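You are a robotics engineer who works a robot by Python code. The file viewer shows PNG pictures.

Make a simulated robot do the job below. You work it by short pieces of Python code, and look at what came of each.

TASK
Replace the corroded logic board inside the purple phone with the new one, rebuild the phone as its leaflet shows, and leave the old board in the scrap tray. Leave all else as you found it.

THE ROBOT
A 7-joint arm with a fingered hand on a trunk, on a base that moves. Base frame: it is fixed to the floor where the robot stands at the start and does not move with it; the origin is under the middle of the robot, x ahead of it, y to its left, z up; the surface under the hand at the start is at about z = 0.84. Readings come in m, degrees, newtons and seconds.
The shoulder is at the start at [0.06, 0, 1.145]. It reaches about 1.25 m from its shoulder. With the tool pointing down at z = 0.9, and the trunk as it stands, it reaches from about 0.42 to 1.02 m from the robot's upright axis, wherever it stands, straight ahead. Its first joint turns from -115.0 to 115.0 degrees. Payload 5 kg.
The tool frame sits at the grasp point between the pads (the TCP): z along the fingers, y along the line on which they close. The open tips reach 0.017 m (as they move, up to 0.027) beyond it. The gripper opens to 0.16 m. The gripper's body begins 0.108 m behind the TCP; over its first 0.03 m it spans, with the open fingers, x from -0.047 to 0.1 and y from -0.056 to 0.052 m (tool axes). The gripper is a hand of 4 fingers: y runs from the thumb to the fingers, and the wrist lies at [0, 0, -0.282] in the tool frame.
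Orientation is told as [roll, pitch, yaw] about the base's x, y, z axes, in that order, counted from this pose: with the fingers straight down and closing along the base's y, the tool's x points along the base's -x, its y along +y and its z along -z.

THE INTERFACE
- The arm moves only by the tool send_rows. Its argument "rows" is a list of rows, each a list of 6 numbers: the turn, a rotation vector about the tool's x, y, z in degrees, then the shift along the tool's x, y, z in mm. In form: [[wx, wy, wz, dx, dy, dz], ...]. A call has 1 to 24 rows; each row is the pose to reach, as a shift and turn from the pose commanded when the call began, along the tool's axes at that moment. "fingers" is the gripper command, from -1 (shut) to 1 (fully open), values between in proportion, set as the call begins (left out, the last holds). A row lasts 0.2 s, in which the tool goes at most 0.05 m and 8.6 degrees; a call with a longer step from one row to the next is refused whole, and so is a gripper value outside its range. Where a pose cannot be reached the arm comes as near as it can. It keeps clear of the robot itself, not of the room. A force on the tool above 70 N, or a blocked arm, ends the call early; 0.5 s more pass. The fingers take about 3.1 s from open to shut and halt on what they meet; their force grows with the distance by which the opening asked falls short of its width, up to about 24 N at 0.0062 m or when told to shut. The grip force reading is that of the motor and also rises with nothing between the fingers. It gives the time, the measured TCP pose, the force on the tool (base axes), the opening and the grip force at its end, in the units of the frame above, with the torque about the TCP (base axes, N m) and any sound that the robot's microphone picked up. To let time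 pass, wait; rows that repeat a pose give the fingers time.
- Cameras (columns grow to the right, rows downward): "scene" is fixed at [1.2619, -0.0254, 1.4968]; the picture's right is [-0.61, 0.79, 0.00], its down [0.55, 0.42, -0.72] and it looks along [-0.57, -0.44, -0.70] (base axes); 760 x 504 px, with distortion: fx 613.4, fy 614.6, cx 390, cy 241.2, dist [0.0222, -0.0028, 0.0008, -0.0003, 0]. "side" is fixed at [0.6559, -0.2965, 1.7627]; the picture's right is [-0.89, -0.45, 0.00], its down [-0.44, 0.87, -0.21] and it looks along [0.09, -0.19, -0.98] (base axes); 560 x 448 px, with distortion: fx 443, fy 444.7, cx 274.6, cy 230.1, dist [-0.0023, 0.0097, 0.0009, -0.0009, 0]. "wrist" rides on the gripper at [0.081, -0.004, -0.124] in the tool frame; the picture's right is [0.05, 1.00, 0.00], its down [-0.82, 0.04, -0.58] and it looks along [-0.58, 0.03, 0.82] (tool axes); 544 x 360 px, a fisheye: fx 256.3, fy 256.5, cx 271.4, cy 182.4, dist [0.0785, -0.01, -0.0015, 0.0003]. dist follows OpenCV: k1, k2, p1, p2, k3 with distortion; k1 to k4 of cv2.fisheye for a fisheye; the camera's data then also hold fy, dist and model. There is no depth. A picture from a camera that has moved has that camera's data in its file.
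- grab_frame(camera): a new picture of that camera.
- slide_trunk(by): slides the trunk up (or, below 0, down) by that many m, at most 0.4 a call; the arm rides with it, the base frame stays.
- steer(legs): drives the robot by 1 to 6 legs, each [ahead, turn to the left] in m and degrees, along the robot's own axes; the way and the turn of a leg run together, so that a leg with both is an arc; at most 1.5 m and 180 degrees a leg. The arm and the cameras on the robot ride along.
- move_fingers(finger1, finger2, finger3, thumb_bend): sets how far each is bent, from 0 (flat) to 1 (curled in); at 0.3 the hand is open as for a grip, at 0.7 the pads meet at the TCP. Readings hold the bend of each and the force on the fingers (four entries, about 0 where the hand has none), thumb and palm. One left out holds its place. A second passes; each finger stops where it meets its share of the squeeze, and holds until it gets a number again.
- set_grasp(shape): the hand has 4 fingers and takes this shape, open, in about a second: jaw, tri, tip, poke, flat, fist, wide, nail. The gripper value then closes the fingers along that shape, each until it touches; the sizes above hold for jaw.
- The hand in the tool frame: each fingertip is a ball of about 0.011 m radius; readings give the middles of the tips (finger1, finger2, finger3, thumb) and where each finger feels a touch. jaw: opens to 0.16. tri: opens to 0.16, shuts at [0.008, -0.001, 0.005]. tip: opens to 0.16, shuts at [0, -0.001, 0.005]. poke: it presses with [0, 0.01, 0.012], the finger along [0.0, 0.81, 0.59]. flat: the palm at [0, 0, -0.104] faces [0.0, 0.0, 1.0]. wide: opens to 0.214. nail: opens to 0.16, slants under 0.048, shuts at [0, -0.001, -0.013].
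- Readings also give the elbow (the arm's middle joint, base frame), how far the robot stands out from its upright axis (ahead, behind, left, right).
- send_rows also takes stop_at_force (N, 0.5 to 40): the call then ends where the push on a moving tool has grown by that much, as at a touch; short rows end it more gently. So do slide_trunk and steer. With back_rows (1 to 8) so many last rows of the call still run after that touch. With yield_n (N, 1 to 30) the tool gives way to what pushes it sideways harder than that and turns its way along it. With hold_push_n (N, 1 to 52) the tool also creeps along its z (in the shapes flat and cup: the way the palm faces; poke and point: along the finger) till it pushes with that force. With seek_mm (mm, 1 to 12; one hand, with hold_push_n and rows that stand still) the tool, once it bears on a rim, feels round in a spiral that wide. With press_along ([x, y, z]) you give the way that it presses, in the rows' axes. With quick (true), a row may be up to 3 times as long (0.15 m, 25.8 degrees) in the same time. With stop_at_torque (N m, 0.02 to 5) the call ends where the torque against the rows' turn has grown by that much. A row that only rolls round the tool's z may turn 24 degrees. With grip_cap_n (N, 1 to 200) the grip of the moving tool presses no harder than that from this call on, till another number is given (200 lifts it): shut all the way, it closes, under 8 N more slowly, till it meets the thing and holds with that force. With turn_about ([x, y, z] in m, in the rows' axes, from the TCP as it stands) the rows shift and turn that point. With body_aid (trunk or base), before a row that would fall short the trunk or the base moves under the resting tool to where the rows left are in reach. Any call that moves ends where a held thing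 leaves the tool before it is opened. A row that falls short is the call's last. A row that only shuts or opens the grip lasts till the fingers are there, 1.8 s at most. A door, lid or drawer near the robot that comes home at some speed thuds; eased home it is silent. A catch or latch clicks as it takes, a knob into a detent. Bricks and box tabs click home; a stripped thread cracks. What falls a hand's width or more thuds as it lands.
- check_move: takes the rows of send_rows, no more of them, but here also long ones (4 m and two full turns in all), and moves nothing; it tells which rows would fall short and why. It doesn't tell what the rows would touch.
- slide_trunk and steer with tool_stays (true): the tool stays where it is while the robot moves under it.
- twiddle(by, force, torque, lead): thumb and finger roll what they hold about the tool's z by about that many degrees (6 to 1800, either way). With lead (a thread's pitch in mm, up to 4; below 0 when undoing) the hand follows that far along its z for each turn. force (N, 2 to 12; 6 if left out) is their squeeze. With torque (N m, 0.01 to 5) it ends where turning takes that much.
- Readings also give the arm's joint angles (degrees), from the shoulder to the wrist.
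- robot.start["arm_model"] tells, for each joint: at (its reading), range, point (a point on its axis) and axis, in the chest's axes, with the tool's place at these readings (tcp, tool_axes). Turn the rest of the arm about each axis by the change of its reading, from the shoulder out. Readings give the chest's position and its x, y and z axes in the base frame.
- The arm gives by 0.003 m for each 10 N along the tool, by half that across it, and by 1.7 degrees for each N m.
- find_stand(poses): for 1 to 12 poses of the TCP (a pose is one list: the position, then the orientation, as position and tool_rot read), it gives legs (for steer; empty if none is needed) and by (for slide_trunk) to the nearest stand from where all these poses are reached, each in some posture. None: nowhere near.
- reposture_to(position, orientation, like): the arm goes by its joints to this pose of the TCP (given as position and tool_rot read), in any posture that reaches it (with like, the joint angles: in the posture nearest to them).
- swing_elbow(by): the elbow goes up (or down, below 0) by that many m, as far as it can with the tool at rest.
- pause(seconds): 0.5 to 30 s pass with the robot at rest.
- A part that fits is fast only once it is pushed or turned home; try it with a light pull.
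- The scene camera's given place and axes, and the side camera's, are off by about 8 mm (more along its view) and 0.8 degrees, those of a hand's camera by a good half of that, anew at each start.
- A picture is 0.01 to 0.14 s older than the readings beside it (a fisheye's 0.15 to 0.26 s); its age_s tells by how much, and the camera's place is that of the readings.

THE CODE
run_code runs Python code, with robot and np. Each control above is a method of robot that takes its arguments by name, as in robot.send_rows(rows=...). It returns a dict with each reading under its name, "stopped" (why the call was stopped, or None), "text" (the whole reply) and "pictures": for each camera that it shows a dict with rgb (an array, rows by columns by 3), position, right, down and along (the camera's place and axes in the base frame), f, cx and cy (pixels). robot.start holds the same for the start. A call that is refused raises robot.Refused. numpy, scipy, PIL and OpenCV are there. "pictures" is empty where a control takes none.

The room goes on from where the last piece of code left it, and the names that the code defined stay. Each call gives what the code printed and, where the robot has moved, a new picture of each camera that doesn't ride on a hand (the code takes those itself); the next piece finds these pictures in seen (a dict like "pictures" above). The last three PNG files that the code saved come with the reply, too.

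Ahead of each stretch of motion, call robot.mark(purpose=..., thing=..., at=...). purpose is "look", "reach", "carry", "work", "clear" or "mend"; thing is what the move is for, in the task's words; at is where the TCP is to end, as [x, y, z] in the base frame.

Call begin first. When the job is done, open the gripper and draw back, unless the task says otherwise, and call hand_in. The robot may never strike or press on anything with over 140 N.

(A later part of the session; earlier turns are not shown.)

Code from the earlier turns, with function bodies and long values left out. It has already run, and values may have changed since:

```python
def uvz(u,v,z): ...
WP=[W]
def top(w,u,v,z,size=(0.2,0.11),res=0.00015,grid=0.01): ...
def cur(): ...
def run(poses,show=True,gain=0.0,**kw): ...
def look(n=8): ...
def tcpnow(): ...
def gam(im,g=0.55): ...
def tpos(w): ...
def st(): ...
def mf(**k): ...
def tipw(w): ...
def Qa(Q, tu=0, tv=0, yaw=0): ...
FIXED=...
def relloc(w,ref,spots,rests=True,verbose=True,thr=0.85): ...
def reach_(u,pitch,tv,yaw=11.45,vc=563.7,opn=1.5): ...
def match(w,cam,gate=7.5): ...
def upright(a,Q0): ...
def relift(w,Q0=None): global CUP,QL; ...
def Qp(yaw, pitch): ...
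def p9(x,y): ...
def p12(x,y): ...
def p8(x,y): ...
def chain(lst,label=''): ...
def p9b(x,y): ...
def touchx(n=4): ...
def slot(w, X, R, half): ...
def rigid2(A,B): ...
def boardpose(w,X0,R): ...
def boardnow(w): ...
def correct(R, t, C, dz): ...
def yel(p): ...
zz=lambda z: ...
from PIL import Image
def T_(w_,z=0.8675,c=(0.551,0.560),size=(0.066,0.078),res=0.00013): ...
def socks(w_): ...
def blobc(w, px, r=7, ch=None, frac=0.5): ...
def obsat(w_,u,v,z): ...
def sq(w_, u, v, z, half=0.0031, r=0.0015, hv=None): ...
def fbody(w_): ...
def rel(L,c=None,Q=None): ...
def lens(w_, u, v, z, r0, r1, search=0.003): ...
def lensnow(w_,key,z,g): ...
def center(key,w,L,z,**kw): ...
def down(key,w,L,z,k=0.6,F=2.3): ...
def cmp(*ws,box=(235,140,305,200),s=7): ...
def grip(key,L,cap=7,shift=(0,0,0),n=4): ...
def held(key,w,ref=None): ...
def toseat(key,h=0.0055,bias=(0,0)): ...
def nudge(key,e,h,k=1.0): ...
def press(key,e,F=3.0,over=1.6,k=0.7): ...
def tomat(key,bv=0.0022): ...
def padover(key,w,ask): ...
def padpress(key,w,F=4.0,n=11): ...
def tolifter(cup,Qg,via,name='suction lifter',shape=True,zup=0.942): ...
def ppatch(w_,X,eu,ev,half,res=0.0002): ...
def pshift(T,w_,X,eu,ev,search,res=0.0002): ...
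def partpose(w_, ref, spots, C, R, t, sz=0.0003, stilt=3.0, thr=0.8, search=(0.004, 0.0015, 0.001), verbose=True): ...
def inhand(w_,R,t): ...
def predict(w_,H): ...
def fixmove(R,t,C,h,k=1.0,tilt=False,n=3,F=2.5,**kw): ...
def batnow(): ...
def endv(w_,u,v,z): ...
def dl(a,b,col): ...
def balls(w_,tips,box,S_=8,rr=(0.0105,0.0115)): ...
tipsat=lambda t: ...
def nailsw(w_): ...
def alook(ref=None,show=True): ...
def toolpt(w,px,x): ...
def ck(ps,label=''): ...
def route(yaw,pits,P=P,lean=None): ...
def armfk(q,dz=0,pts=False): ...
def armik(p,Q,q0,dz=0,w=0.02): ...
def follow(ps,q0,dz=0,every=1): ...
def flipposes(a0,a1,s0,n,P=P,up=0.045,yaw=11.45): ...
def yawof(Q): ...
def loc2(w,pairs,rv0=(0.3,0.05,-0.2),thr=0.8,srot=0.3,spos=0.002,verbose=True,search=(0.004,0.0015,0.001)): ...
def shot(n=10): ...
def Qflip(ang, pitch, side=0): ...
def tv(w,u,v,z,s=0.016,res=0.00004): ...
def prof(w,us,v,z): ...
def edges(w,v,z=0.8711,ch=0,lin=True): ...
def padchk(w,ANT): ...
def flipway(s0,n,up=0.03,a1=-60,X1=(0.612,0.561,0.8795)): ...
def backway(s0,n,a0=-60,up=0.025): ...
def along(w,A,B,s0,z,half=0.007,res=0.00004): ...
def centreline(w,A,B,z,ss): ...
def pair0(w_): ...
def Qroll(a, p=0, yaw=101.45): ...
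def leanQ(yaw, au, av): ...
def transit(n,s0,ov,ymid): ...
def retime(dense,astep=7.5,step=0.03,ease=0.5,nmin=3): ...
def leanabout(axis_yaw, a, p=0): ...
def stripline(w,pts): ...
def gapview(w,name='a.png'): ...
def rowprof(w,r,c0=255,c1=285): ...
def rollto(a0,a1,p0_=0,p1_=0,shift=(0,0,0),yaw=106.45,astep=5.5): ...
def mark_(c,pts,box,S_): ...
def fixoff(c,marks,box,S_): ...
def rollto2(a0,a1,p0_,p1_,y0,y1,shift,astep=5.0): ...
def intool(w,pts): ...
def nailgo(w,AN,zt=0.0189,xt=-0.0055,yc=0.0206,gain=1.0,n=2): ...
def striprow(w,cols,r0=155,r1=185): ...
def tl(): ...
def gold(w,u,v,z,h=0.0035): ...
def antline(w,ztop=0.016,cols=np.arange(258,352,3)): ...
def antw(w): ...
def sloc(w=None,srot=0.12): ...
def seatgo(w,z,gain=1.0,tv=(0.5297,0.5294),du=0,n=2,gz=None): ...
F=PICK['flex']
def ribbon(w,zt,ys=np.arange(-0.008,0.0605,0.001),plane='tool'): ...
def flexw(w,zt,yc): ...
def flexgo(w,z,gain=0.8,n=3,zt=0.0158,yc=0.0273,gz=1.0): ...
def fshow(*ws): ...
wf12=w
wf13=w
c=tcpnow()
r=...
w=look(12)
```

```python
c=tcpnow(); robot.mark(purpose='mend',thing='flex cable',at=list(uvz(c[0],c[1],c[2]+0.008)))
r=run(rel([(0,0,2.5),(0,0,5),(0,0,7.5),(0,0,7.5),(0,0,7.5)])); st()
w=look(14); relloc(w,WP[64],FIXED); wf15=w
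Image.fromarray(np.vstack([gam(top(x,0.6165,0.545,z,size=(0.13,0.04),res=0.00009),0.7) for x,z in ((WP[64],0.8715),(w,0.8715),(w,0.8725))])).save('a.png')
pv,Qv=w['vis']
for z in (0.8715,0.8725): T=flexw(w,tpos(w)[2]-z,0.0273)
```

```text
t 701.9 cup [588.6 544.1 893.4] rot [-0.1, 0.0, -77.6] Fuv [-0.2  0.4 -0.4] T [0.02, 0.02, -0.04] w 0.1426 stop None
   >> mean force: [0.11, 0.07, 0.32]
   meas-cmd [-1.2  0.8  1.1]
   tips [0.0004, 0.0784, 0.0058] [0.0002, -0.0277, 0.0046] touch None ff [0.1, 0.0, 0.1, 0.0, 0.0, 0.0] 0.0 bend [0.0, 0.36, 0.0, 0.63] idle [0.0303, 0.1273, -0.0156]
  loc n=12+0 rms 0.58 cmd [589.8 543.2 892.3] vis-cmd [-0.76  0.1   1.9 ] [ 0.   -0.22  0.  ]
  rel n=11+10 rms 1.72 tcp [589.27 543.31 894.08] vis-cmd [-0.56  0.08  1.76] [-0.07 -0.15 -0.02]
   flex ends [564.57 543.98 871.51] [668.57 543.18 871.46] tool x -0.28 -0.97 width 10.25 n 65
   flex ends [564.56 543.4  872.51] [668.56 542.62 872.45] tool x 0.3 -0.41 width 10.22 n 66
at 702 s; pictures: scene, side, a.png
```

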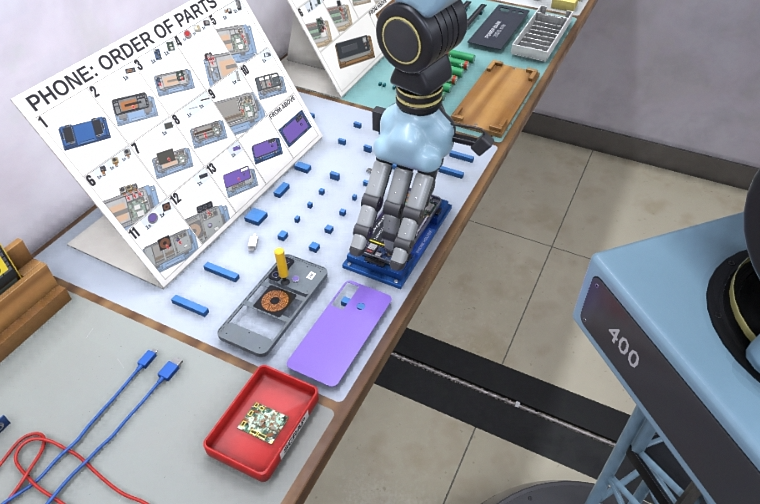

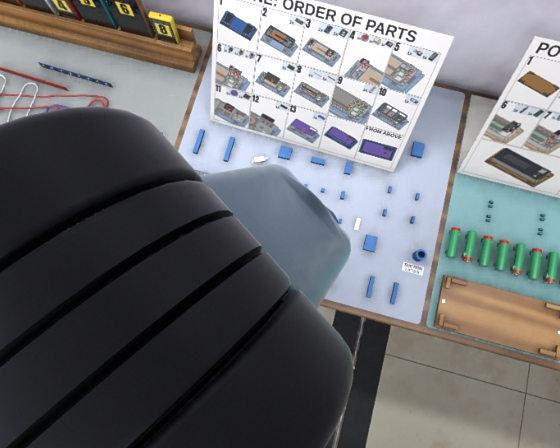

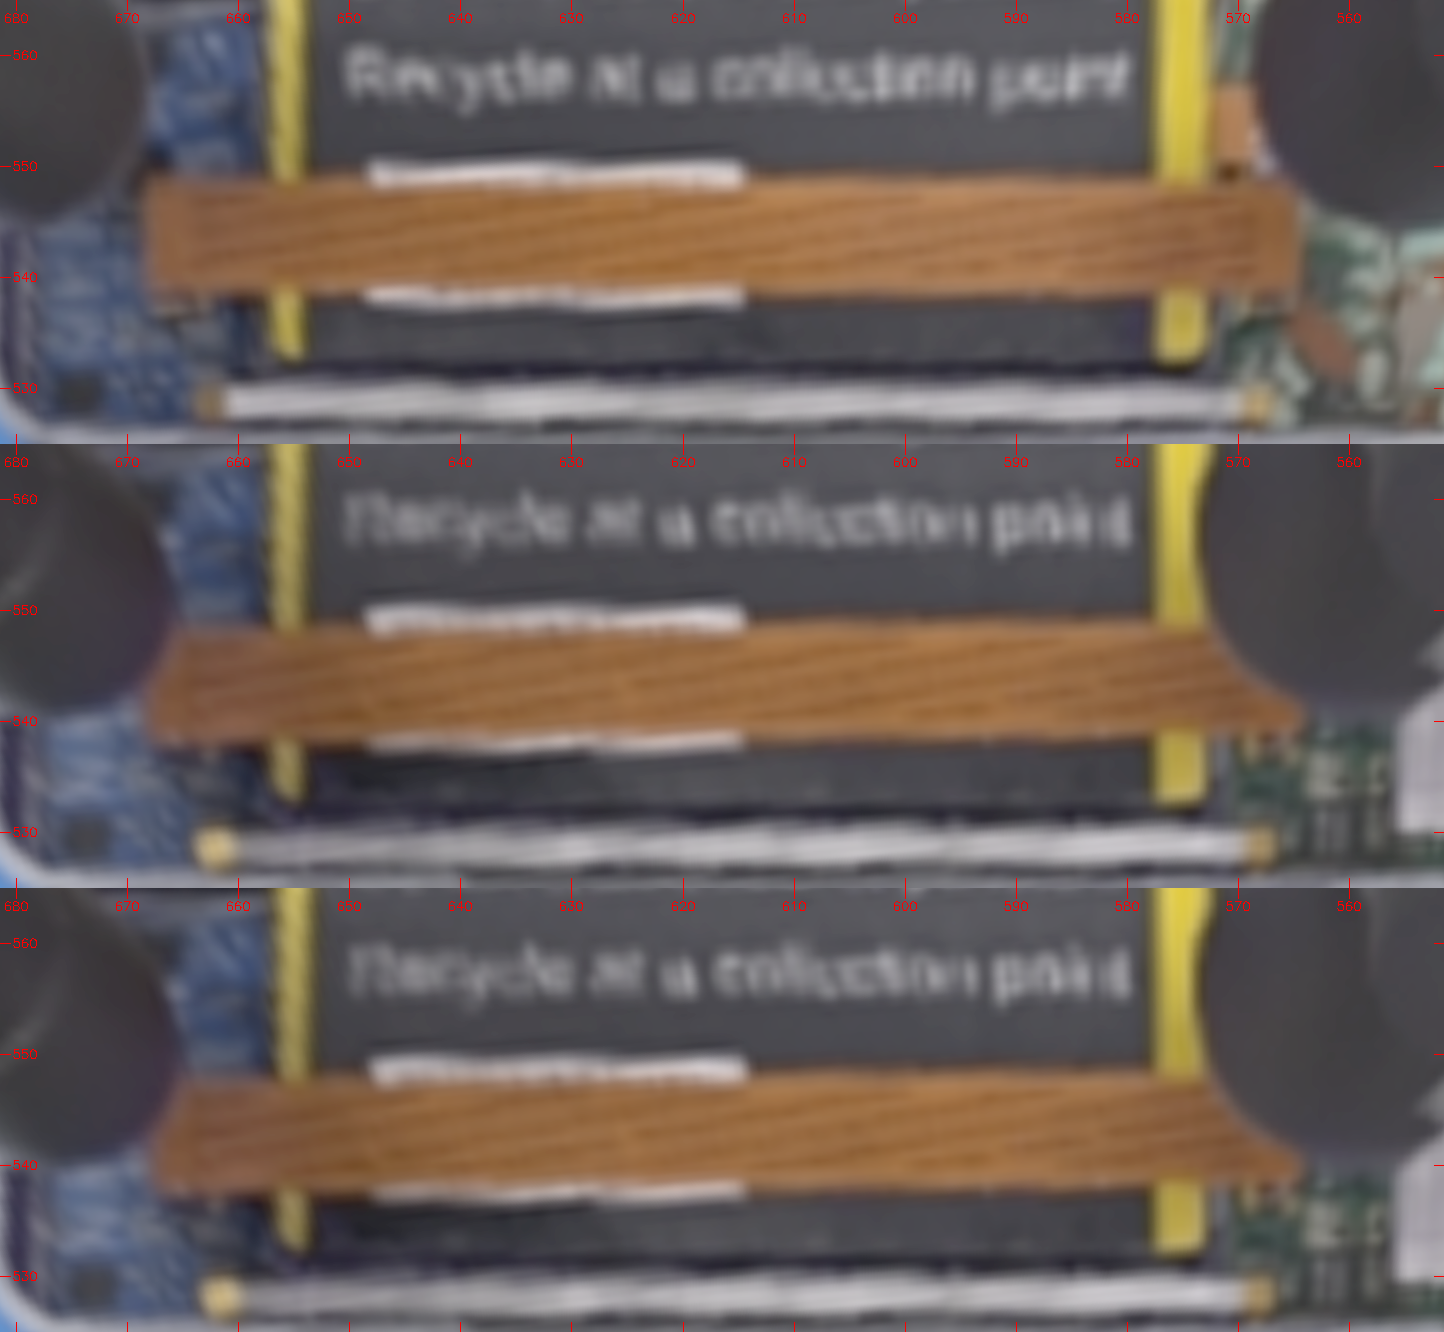

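```python
robot.mark(purpose='mend',thing='flex cable',at=list(uvz(0.5893,0.5435,0.889)))
r=mf(finger2=0.403,thumb_bend=0.668)
p,Q=cur(); cm=np.array([0,0.027,0.017]); X=p+Q@cm; out=[]
for f,dz in [(0.5,-1),(1,-2),(1,-2.6),(1,-3.1),(1,-3.6),(1,-4.0),(1,-4.0),(1,-4.0)]:
    Qn=Qa(Q,tu=-0.55*f,yaw=-0.6*f); out.append((X+uvz(0,0.0003*f,dz*1e-3)-Qn@cm,Qn))
r=run(out,stop_at_force=2.3); st()
w=look(12); relloc(w,F['seat'],FIXED); wf16=w; tipw(w); T=flexw(w,tpos(w)[2]-0.8715,0.0273); fshow(F['seat'],wf13,w)
```

```text
t 702.8 cup [588.6 544.1 893.3] rot [-0.1, 0.0, -77.6] Fuv [0.3 0.6 0.6] T [-0.01, -0.01, 0.02] w 0.1367 stop None
   >> mean force: [-0.17, 0.13, 0.06]
   tips [0.0, 0.0707, 0.006] [-0.0002, -0.0216, 0.0034] touch None ff [0.0, 0.0, 0.0, 0.0, 0.0, 0.0] 0.0 bend [0.0, 0.4, 0.0, 0.66] idle [0.0303, 0.1273, -0.0156]
t 704.6 cup [589.9 543.7 891.4] rot [-0.4, -0.2, -78.1] Fuv [ 0.3 -0.5  0. ] T [0.01, 0.03, 0.0] w 0.1367 stop None
   >> mean force: [-0.13, 0.18, -0.38]
   meas-cmd [-0.1  0.5  2.8]
   tips [0.0, 0.0707, 0.006] [-0.0002, -0.0216, 0.0034] touch None ff [0.0, 0.1, 0.1, 0.1, 0.0, 0.0] 0.1 bend [0.0, 0.4, 0.0, 0.66] idle [0.0303, 0.1273, -0.0156]
  loc n=13+0 rms 2.12 cmd [590.  543.3 888.6] vis-cmd [-0.64  0.63  2.49] [-0.18 -0.42  0.14]
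  rel n=12+14 rms 1.01 tcp [589.52 544.05 891.07] vis-cmd [-0.48  0.8   2.49] [-0.15 -0.38  0.09]
    ball centres: finger [660.2 543.7 884.6] thumb [567.9 544.4 887.8]
   flex ends [564.68 543.96 871.66] [668.68 543.55 870.97] tool x 0.31 0.13 width 10.45 n 59
at 705 s; pictures: scene, side, a.png
```

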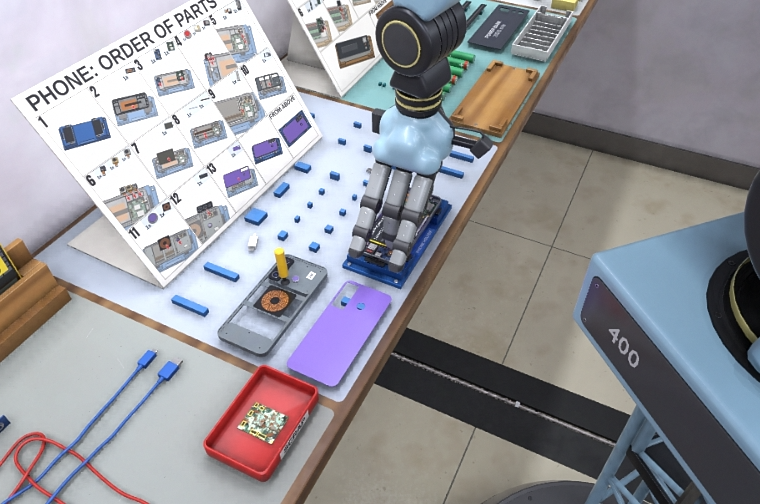

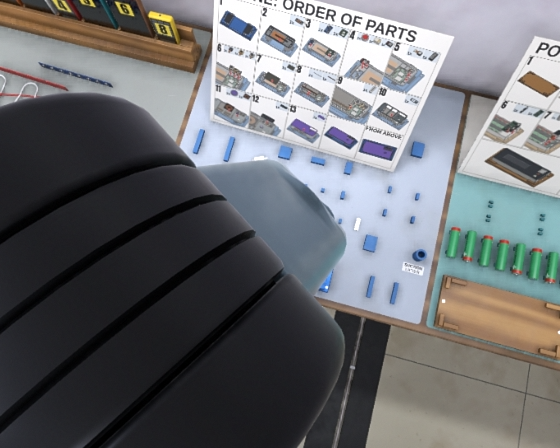

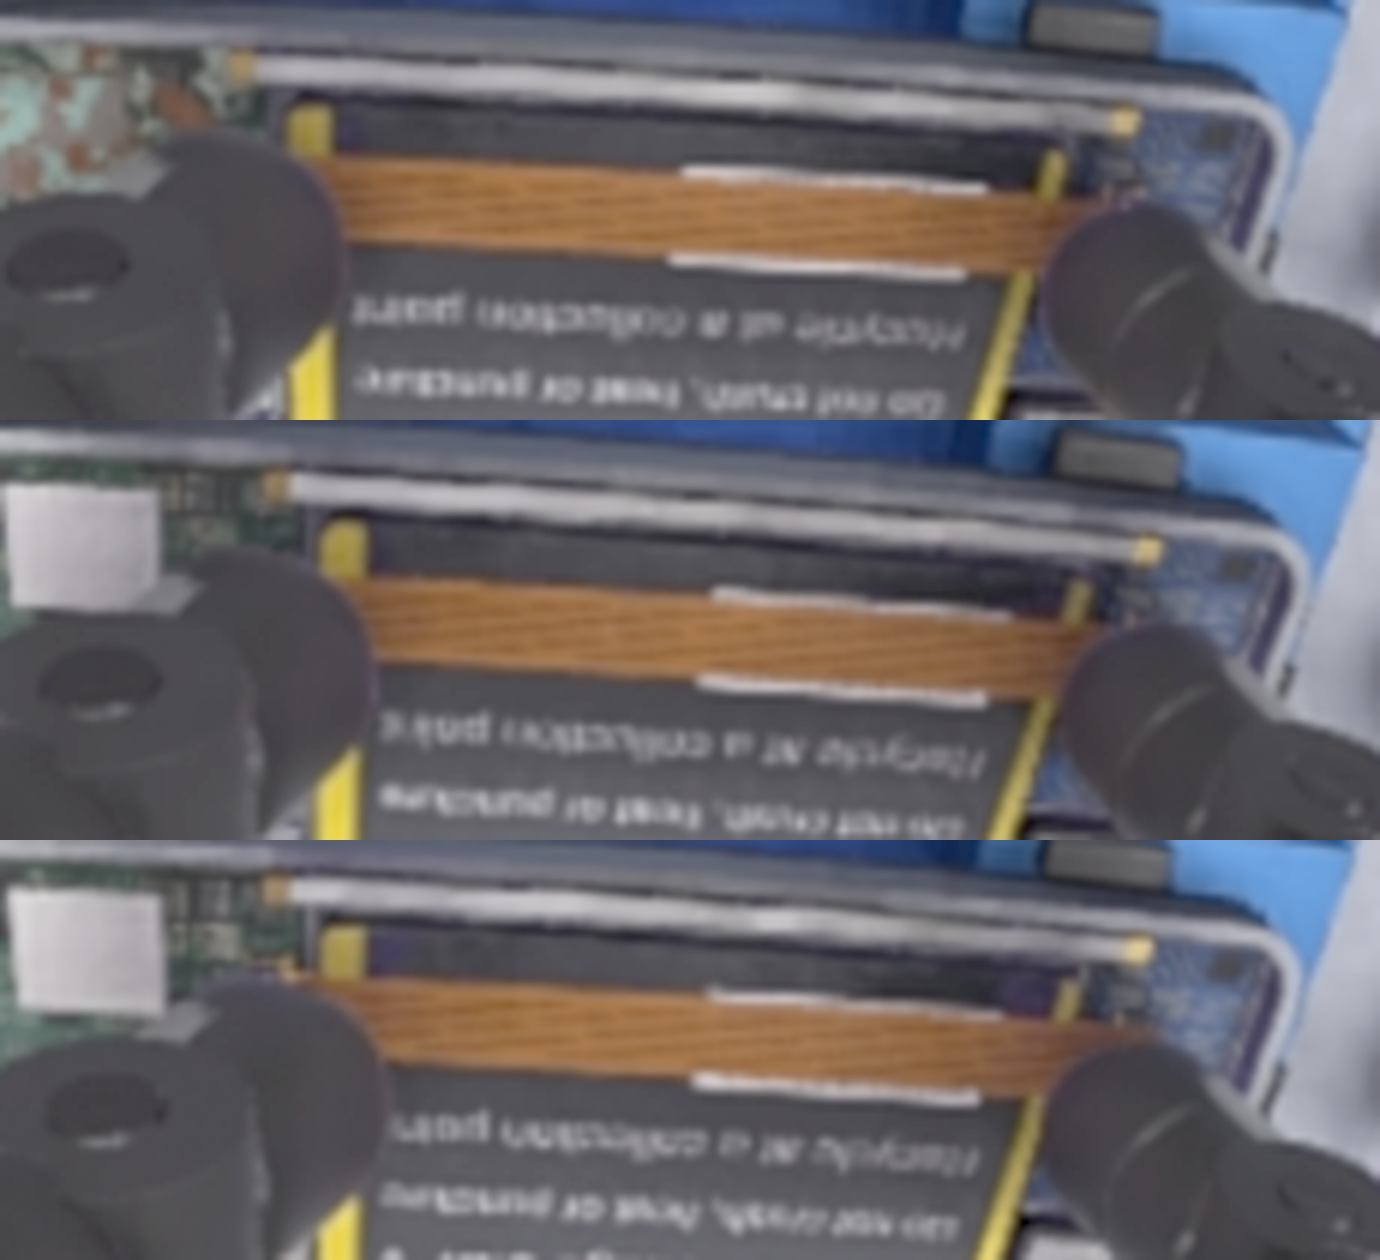

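```python
r=run(rel([(0.1,0,-0.5*k) for k in range(1,8)]+[(0.1,0,-3.5)]*2),stop_at_force=2.3); st()
w=look(12); relloc(w,F['seat'],FIXED); wf17=w; tipw(w); T=flexw(w,tpos(w)[2]-0.8715,0.0273); fshow(F['seat'],wf16,w)
```

```text
t 706.6 cup [589.2 543.6 888.6] rot [-0.3, -0.2, -78.1] Fuv [0.9 0.2 0.2] T [-0.02, -0.03, 0.02] w 0.1367 stop stopped in row 7: the force on the tool changed by as much as was asked; the commanded pose now lies on the row's line, as far along as the tool got
   >> stopped in row 7: the force on the tool changed by as much as was asked; the commanded pose now lies on the row's line, as far along as the tool got
   tips [0.0, 0.0707, 0.006] [-0.0002, -0.0216, 0.0034] touch [None, [0.0048, 0.0749, 0.0177], None, None] ff [0.0, 0.6, 0.0, 0.0, 0.0, 0.0] 0.3 bend [0.0, 0.4, 0.0, 0.66] idle [0.0303, 0.1273, -0.0156]
  loc n=12+0 rms 0.67 cmd [590.1 543.3 888.6] vis-cmd [-0.77  0.31  0.08] [-0.1  -0.49  0.12]
  rel n=12+14 rms 0.98 tcp [589.42 543.69 888.64] vis-cmd [-0.68  0.44  0.04] [-0.1  -0.46  0.09]
    ball centres: finger [660.1 543.3 882.3] thumb [567.8 544.  885.4]
    contact [664.2 538.5 870.5]
   flex ends [564.64 544.02 871.63] [668.64 543.67 871.1 ] tool x -0.14 -0.38 width 10.05 n 63
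at 707 s; pictures: scene, side, a.png
```

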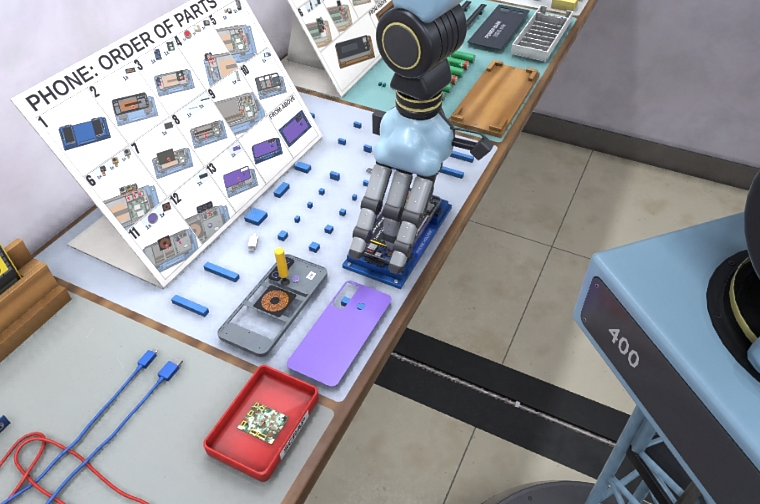

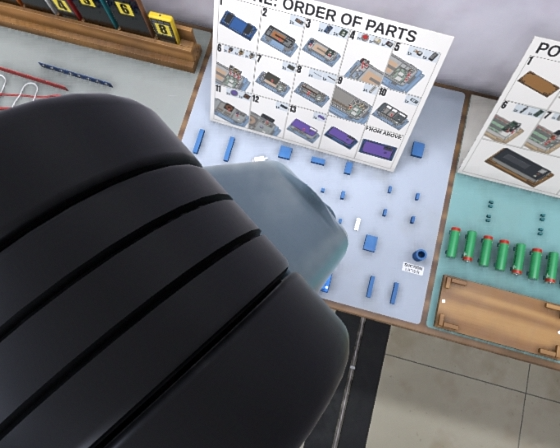

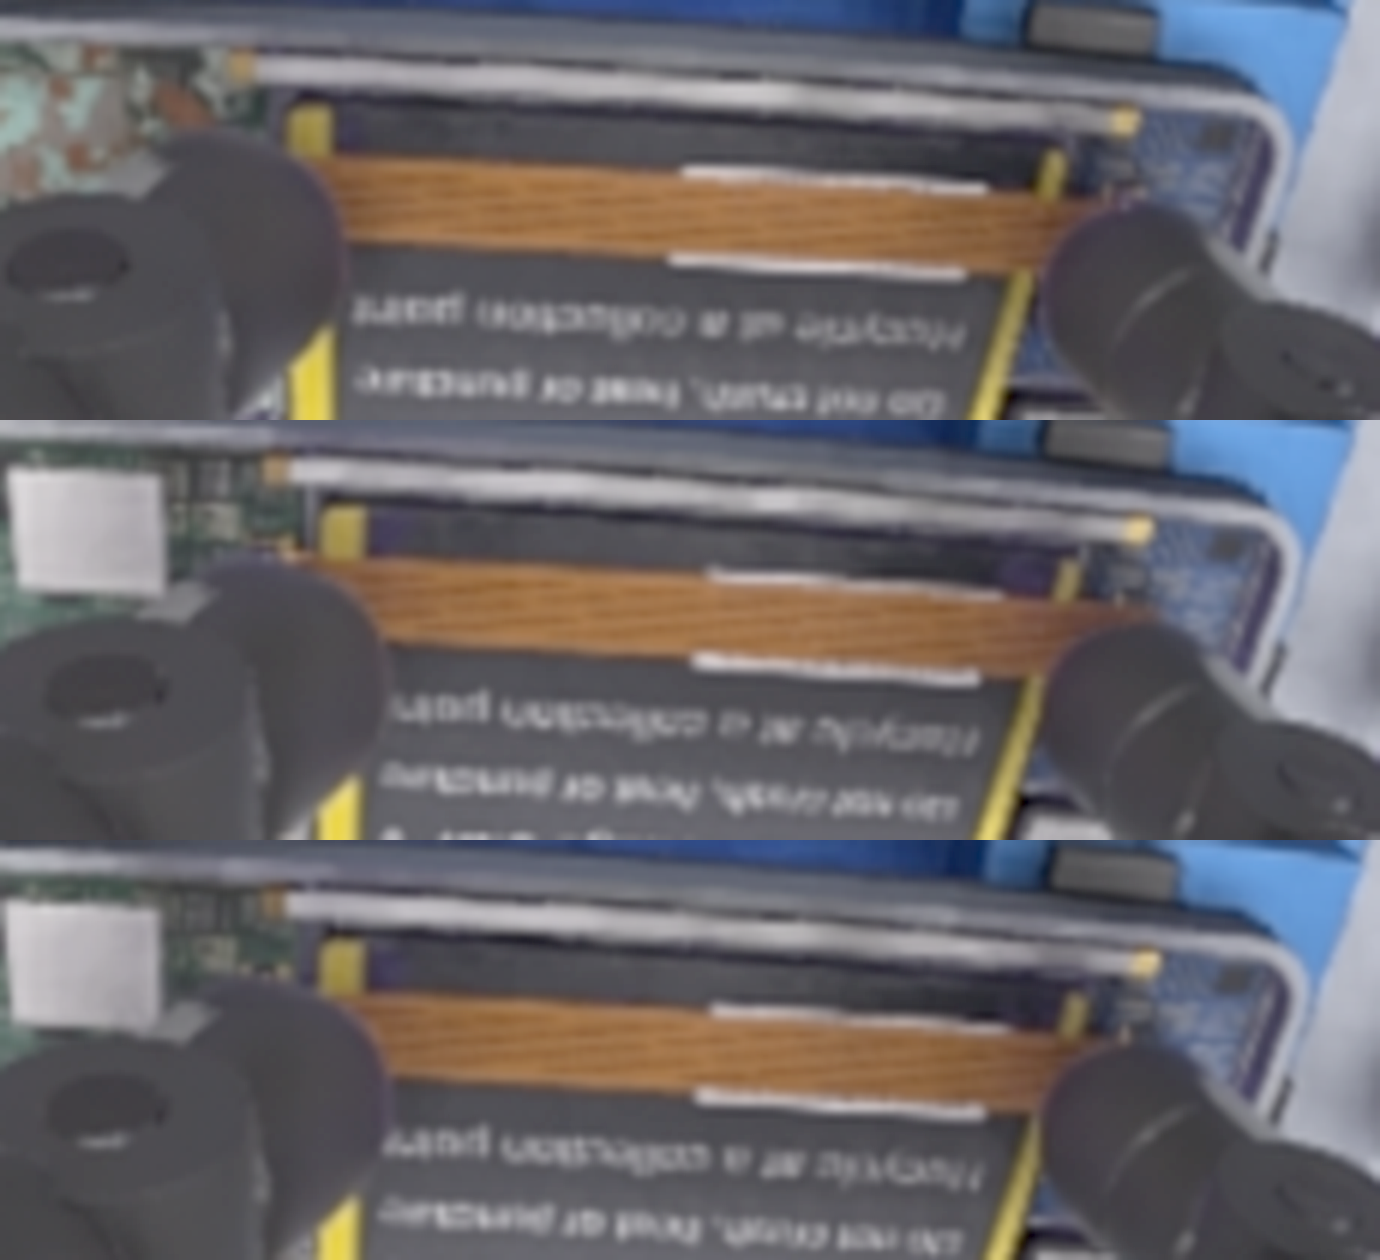

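```python
robot.mark(purpose='work',thing='flex cable',at=list(uvz(0.5894,0.5437,0.8875)))
p,Q=cur(); cm=np.array([0,0.075,0.017]); X=p+Q@cm; out=[]
for f,dz in [(0.5,-0.4),(1,-0.8),(1,-1.3),(1,-1.8),(1,-2.3),(1,-2.8),(1,-3.3),(1,-3.3),(1,-3.3)]:
    Qn=Qa(Q,tu=0.35*f); out.append((X+uvz(0,0,dz*1e-3)-Qn@cm,Qn))
r=run(out,stop_at_force=6.5); st()
w=look(12); relloc(w,F['seat'],FIXED); wf18=w; tipw(w); T=flexw(w,tpos(w)[2]-0.8715,0.0273); fshow(F['seat'],wf17,w)
```

```text
t 708.3 cup [588.8 543.3 888.9] rot [-0.2, -0.1, -78.2] Fuv [-2.1 -0.8  1.6] T [0.0, 0.07, -0.02] w 0.1383 stop stopped in row 6: the force on the tool changed by as much as was asked; the commanded pose now lies on the row's line, as far along as the tool got
   >> heard: snap
   >> stopped in row 6: the force on the tool changed by as much as was asked; the commanded pose now lies on the row's line, as far along as the tool got
   tips [0.0, 0.0707, 0.006] [0.0006, -0.022, 0.0042] touch [None, None, None, [0.0027, -0.025, 0.0186]] ff [0.0, 0.1, 0.0, 0.0, 2.6, 0.1] 1.4 bend [0.0, 0.4, 0.0, 0.66] idle [0.0303, 0.1273, -0.0156]
  loc n=12+0 rms 0.58 cmd [590.  543.3 888.9] vis-cmd [-1.3   0.37  0.3 ] [-0.15 -0.4   0.06]
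  rel n=12+14 rms 0.98 tcp [588.77 543.73 889.32] vis-cmd [-1.22  0.48  0.42] [-0.09 -0.37  0.03]
    ball centres: finger [659.5 543.4 883.3] thumb [566.8 543.2 885.1]
    contact [563.7 541.2 870.7]
   flex ends [564.06 544.15 871.51] [668.06 543.54 871.46] tool x -0.25 -0.14 width 10.15 n 60
at 708 s; pictures: scene, side, a.png
```

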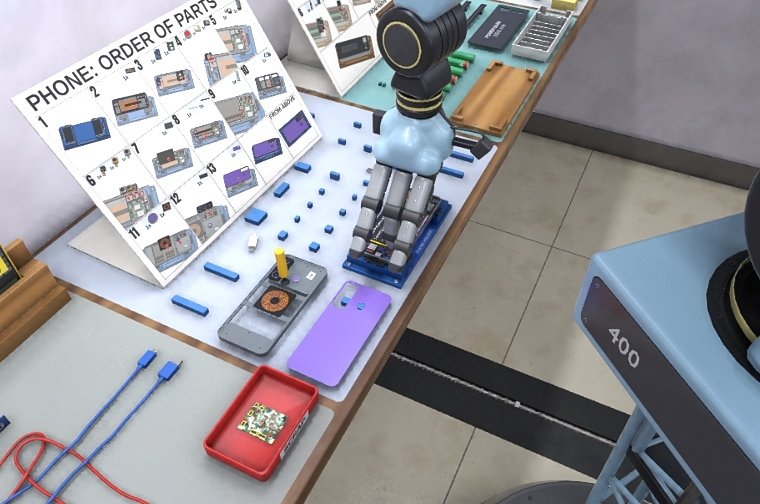

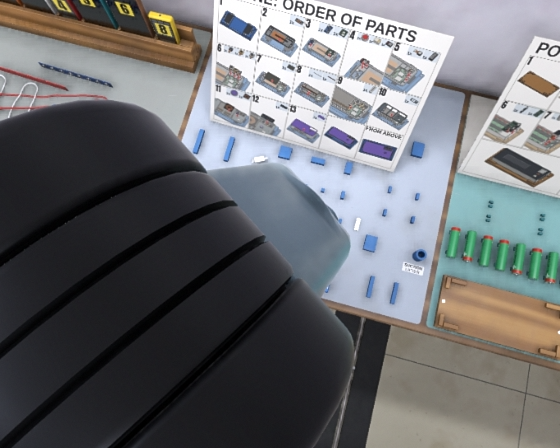

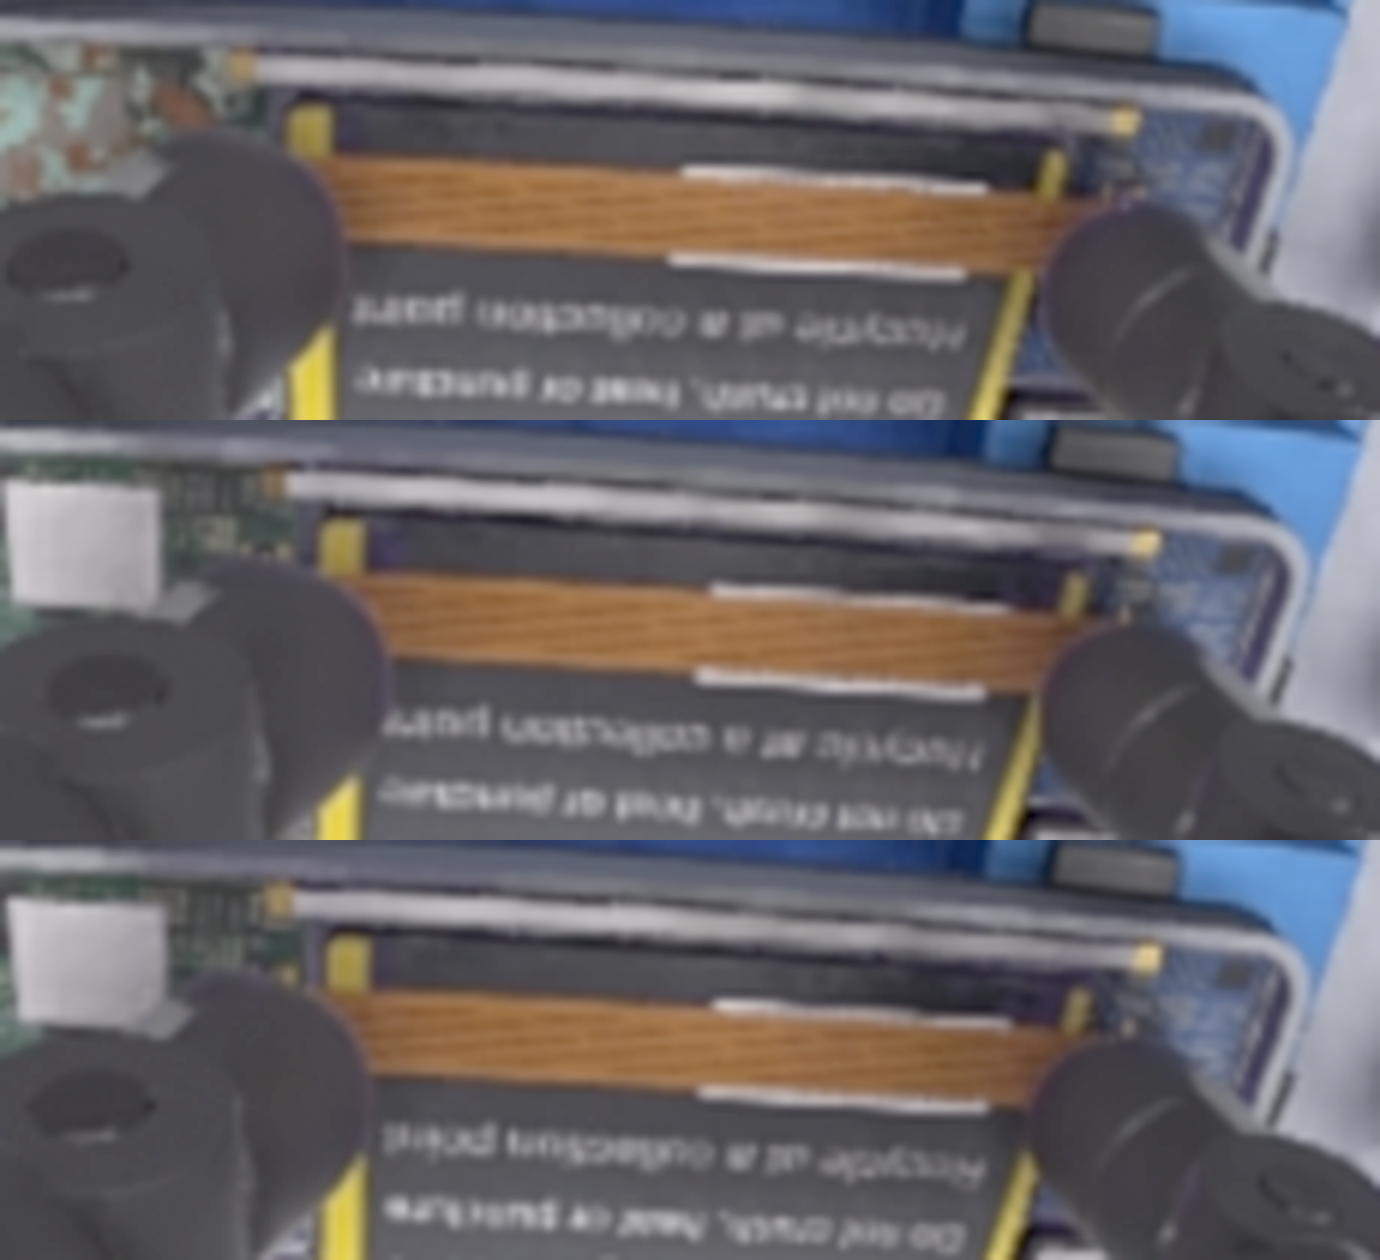

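```python
c=tcpnow(); robot.mark(purpose='clear',thing='flex cable',at=list(uvz(c[0]-0.003,c[1],c[2]+0.012)))
r=run(rel([(-1.2,0,0.2),(-2.6,0,0.7),(-3.2,0,2.2),(-3.3,0,5),(-3.3,0,9),(-3.3,0,12),(-3.3,0,12),(-3.3,0,12)])); st()
w=look(14); relloc(w,WP[64],FIXED); wf19=w
Image.fromarray(np.vstack([gam(top(x,0.6165,0.545,z,size=(0.13,0.04),res=0.00009),0.7) for x,z in ((WP[64],0.8715),(wf15,0.8715),(w,0.8715))])).save('a.png')
T=flexw(w,tpos(w)[2]-0.8715,0.0303)
```

```text
t 710.1 cup [586.3 544.4 900.3] rot [-0.4, -0.2, -78.2] Fuv [ 0.2  0.1 -0.3] T [-0.02, 0.01, 0.03] w 0.1368 stop None
   >> mean force: [-0.22, -0.46, -0.03]
   >> heard: pop
   meas-cmd [-0.4  1.2 -0.6]
   tips [-0.0003, 0.0701, 0.0078] [-0.0005, -0.0207, 0.0036] touch None ff [0.1, 0.0, 0.1, 0.1, 0.0, 0.1] 0.2 bend [0.0, 0.4, 0.0, 0.66] idle [0.0303, 0.1273, -0.0156]
  loc n=12+0 rms 0.59 cmd [586.7 543.3 900.9] vis-cmd [-1.53  0.89 -0.08] [-0.22 -0.07  0.1 ]
  rel n=11+10 rms 1.68 tcp [585.3  544.02 900.74] vis-cmd [-1.39  0.77 -0.16] [-0.29 -0.03  0.09]
   flex ends [563.39 543.69 871.65] [667.39 543.34 870.92] tool x 0.61 0.37 width 10.52 n 58
at 710 s; pictures: scene, side, a.png
```

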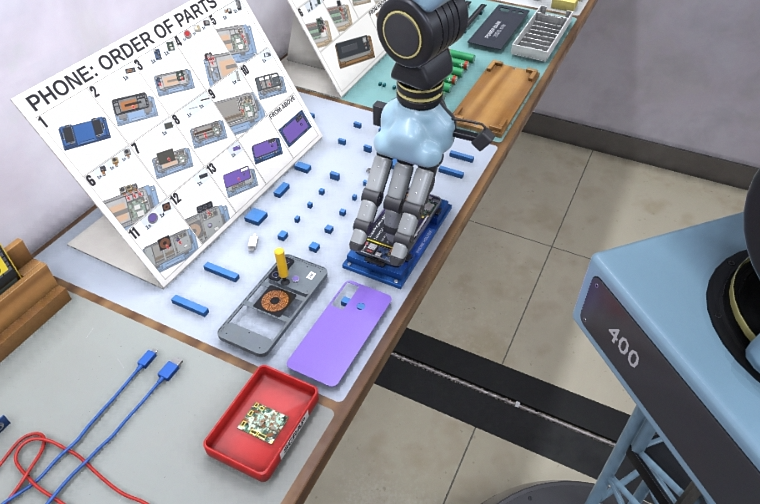

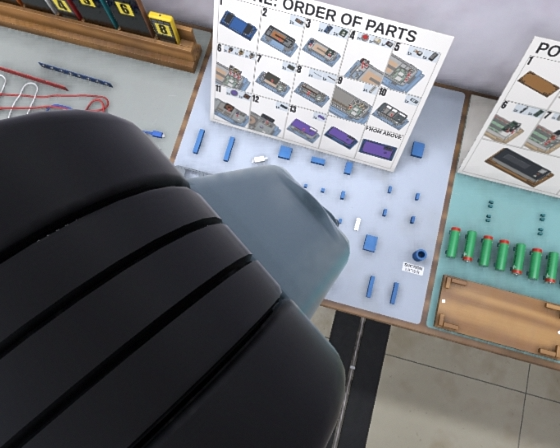

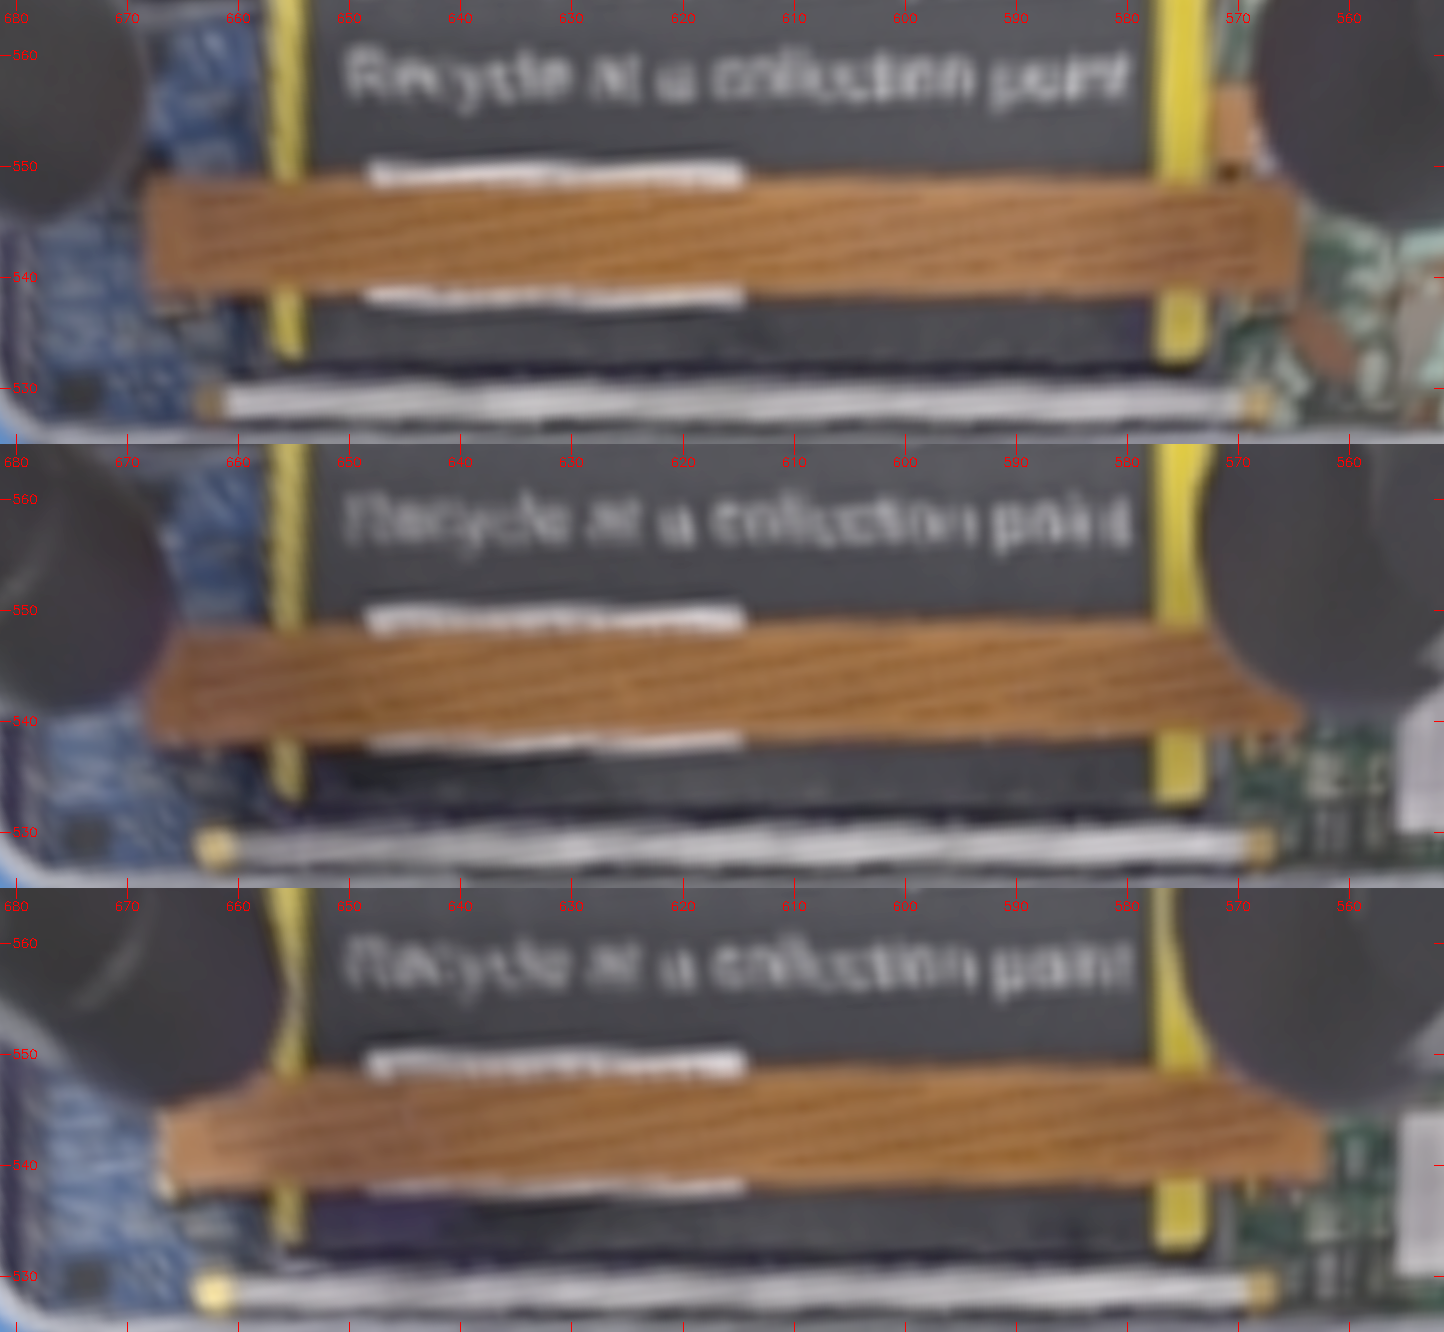

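```python
robot.mark(purpose='mend',thing='flex cable',at=list(uvz(0.5874,0.5433,0.8876)))
r=mf(finger2=0.378,thumb_bend=0.64)
p,Q=cur(); cm=np.array([0,0.027,0.017]); X=p+Q@cm; out=[]
for f,dz in [(0.5,-2.5),(1,-5.5),(1,-8),(1,-9.3),(1,-9.3),(1,-9.3)]:
    Qn=Qa(Q,tu=0.15*f,yaw=0.2*f); out.append((X+uvz(0.0013*f,-0.0005*f,dz*1e-3)-Qn@cm,Qn))
r=run(out,stop_at_force=2.3); st()
w=look(12); relloc(w,F['seat'],FIXED); wf20=w; tipw(w); T=flexw(w,tpos(w)[2]-0.8723,0.0273); fshow(F['seat'],wf19,w)
print(intool(w,[(0.5622,0.5433,0.8723),(0.6661,0.5426,0.8723)]))
```

```text
t 711.0 cup [586.3 544.3 900.3] rot [-0.4, -0.2, -78.2] Fuv [-0.3 -0.1 -0.2] T [-0.01, 0.0, 0.02] w 0.1405 stop None
   >> mean force: [0.1, -0.15, -0.03]
   tips [0.0005, 0.0773, 0.0061] [0.0001, -0.0248, 0.0046] touch None ff [0.1, 0.1, 0.0, 0.0, 0.0, 0.1] 0.1 bend [0.0, 0.37, 0.0, 0.64] idle [0.0303, 0.1273, -0.0156]
t 712.4 cup [588.2 543.2 892.2] rot [-0.3, 0.0, -78.0] Fuv [-0.4  0.4 -0.5] T [0.01, -0.02, 0.03] w 0.1405 stop None
   >> mean force: [0.23, 0.13, -0.13]
   meas-cmd [0.2 0.3 0.7]
   tips [0.0005, 0.0773, 0.0061] [0.0001, -0.0248, 0.0046] touch None ff [0.0, 0.0, 0.1, 0.0, 0.0, 0.1] 0.0 bend [0.0, 0.37, 0.0, 0.64] idle [0.0303, 0.1273, -0.0156]
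  loc n=13+0 rms 0.65 cmd [587.9 542.8 891.5] vis-cmd [-0.88  0.85 -0.47] [-0.07  0.01 -0.08]
  rel n=13+13 rms 1.15 tcp [587.05 543.74 890.9 ] vis-cmd [-0.9   0.89 -0.63] [-0.11  0.02 -0.1 ]
    ball centres: finger [664.3 542.8 884.4] thumb [562.2 543.8 886.4]
   flex ends [562.26 543.4  872.41] [666.26 542.92 871.93] tool x 0.52 0.38 width 10.25 n 63
[array([  0.62, -24.76,  18.72]), array([ 0.7 , 79.14, 18.24])]
at 712 s; pictures: scene, side, a.png
```

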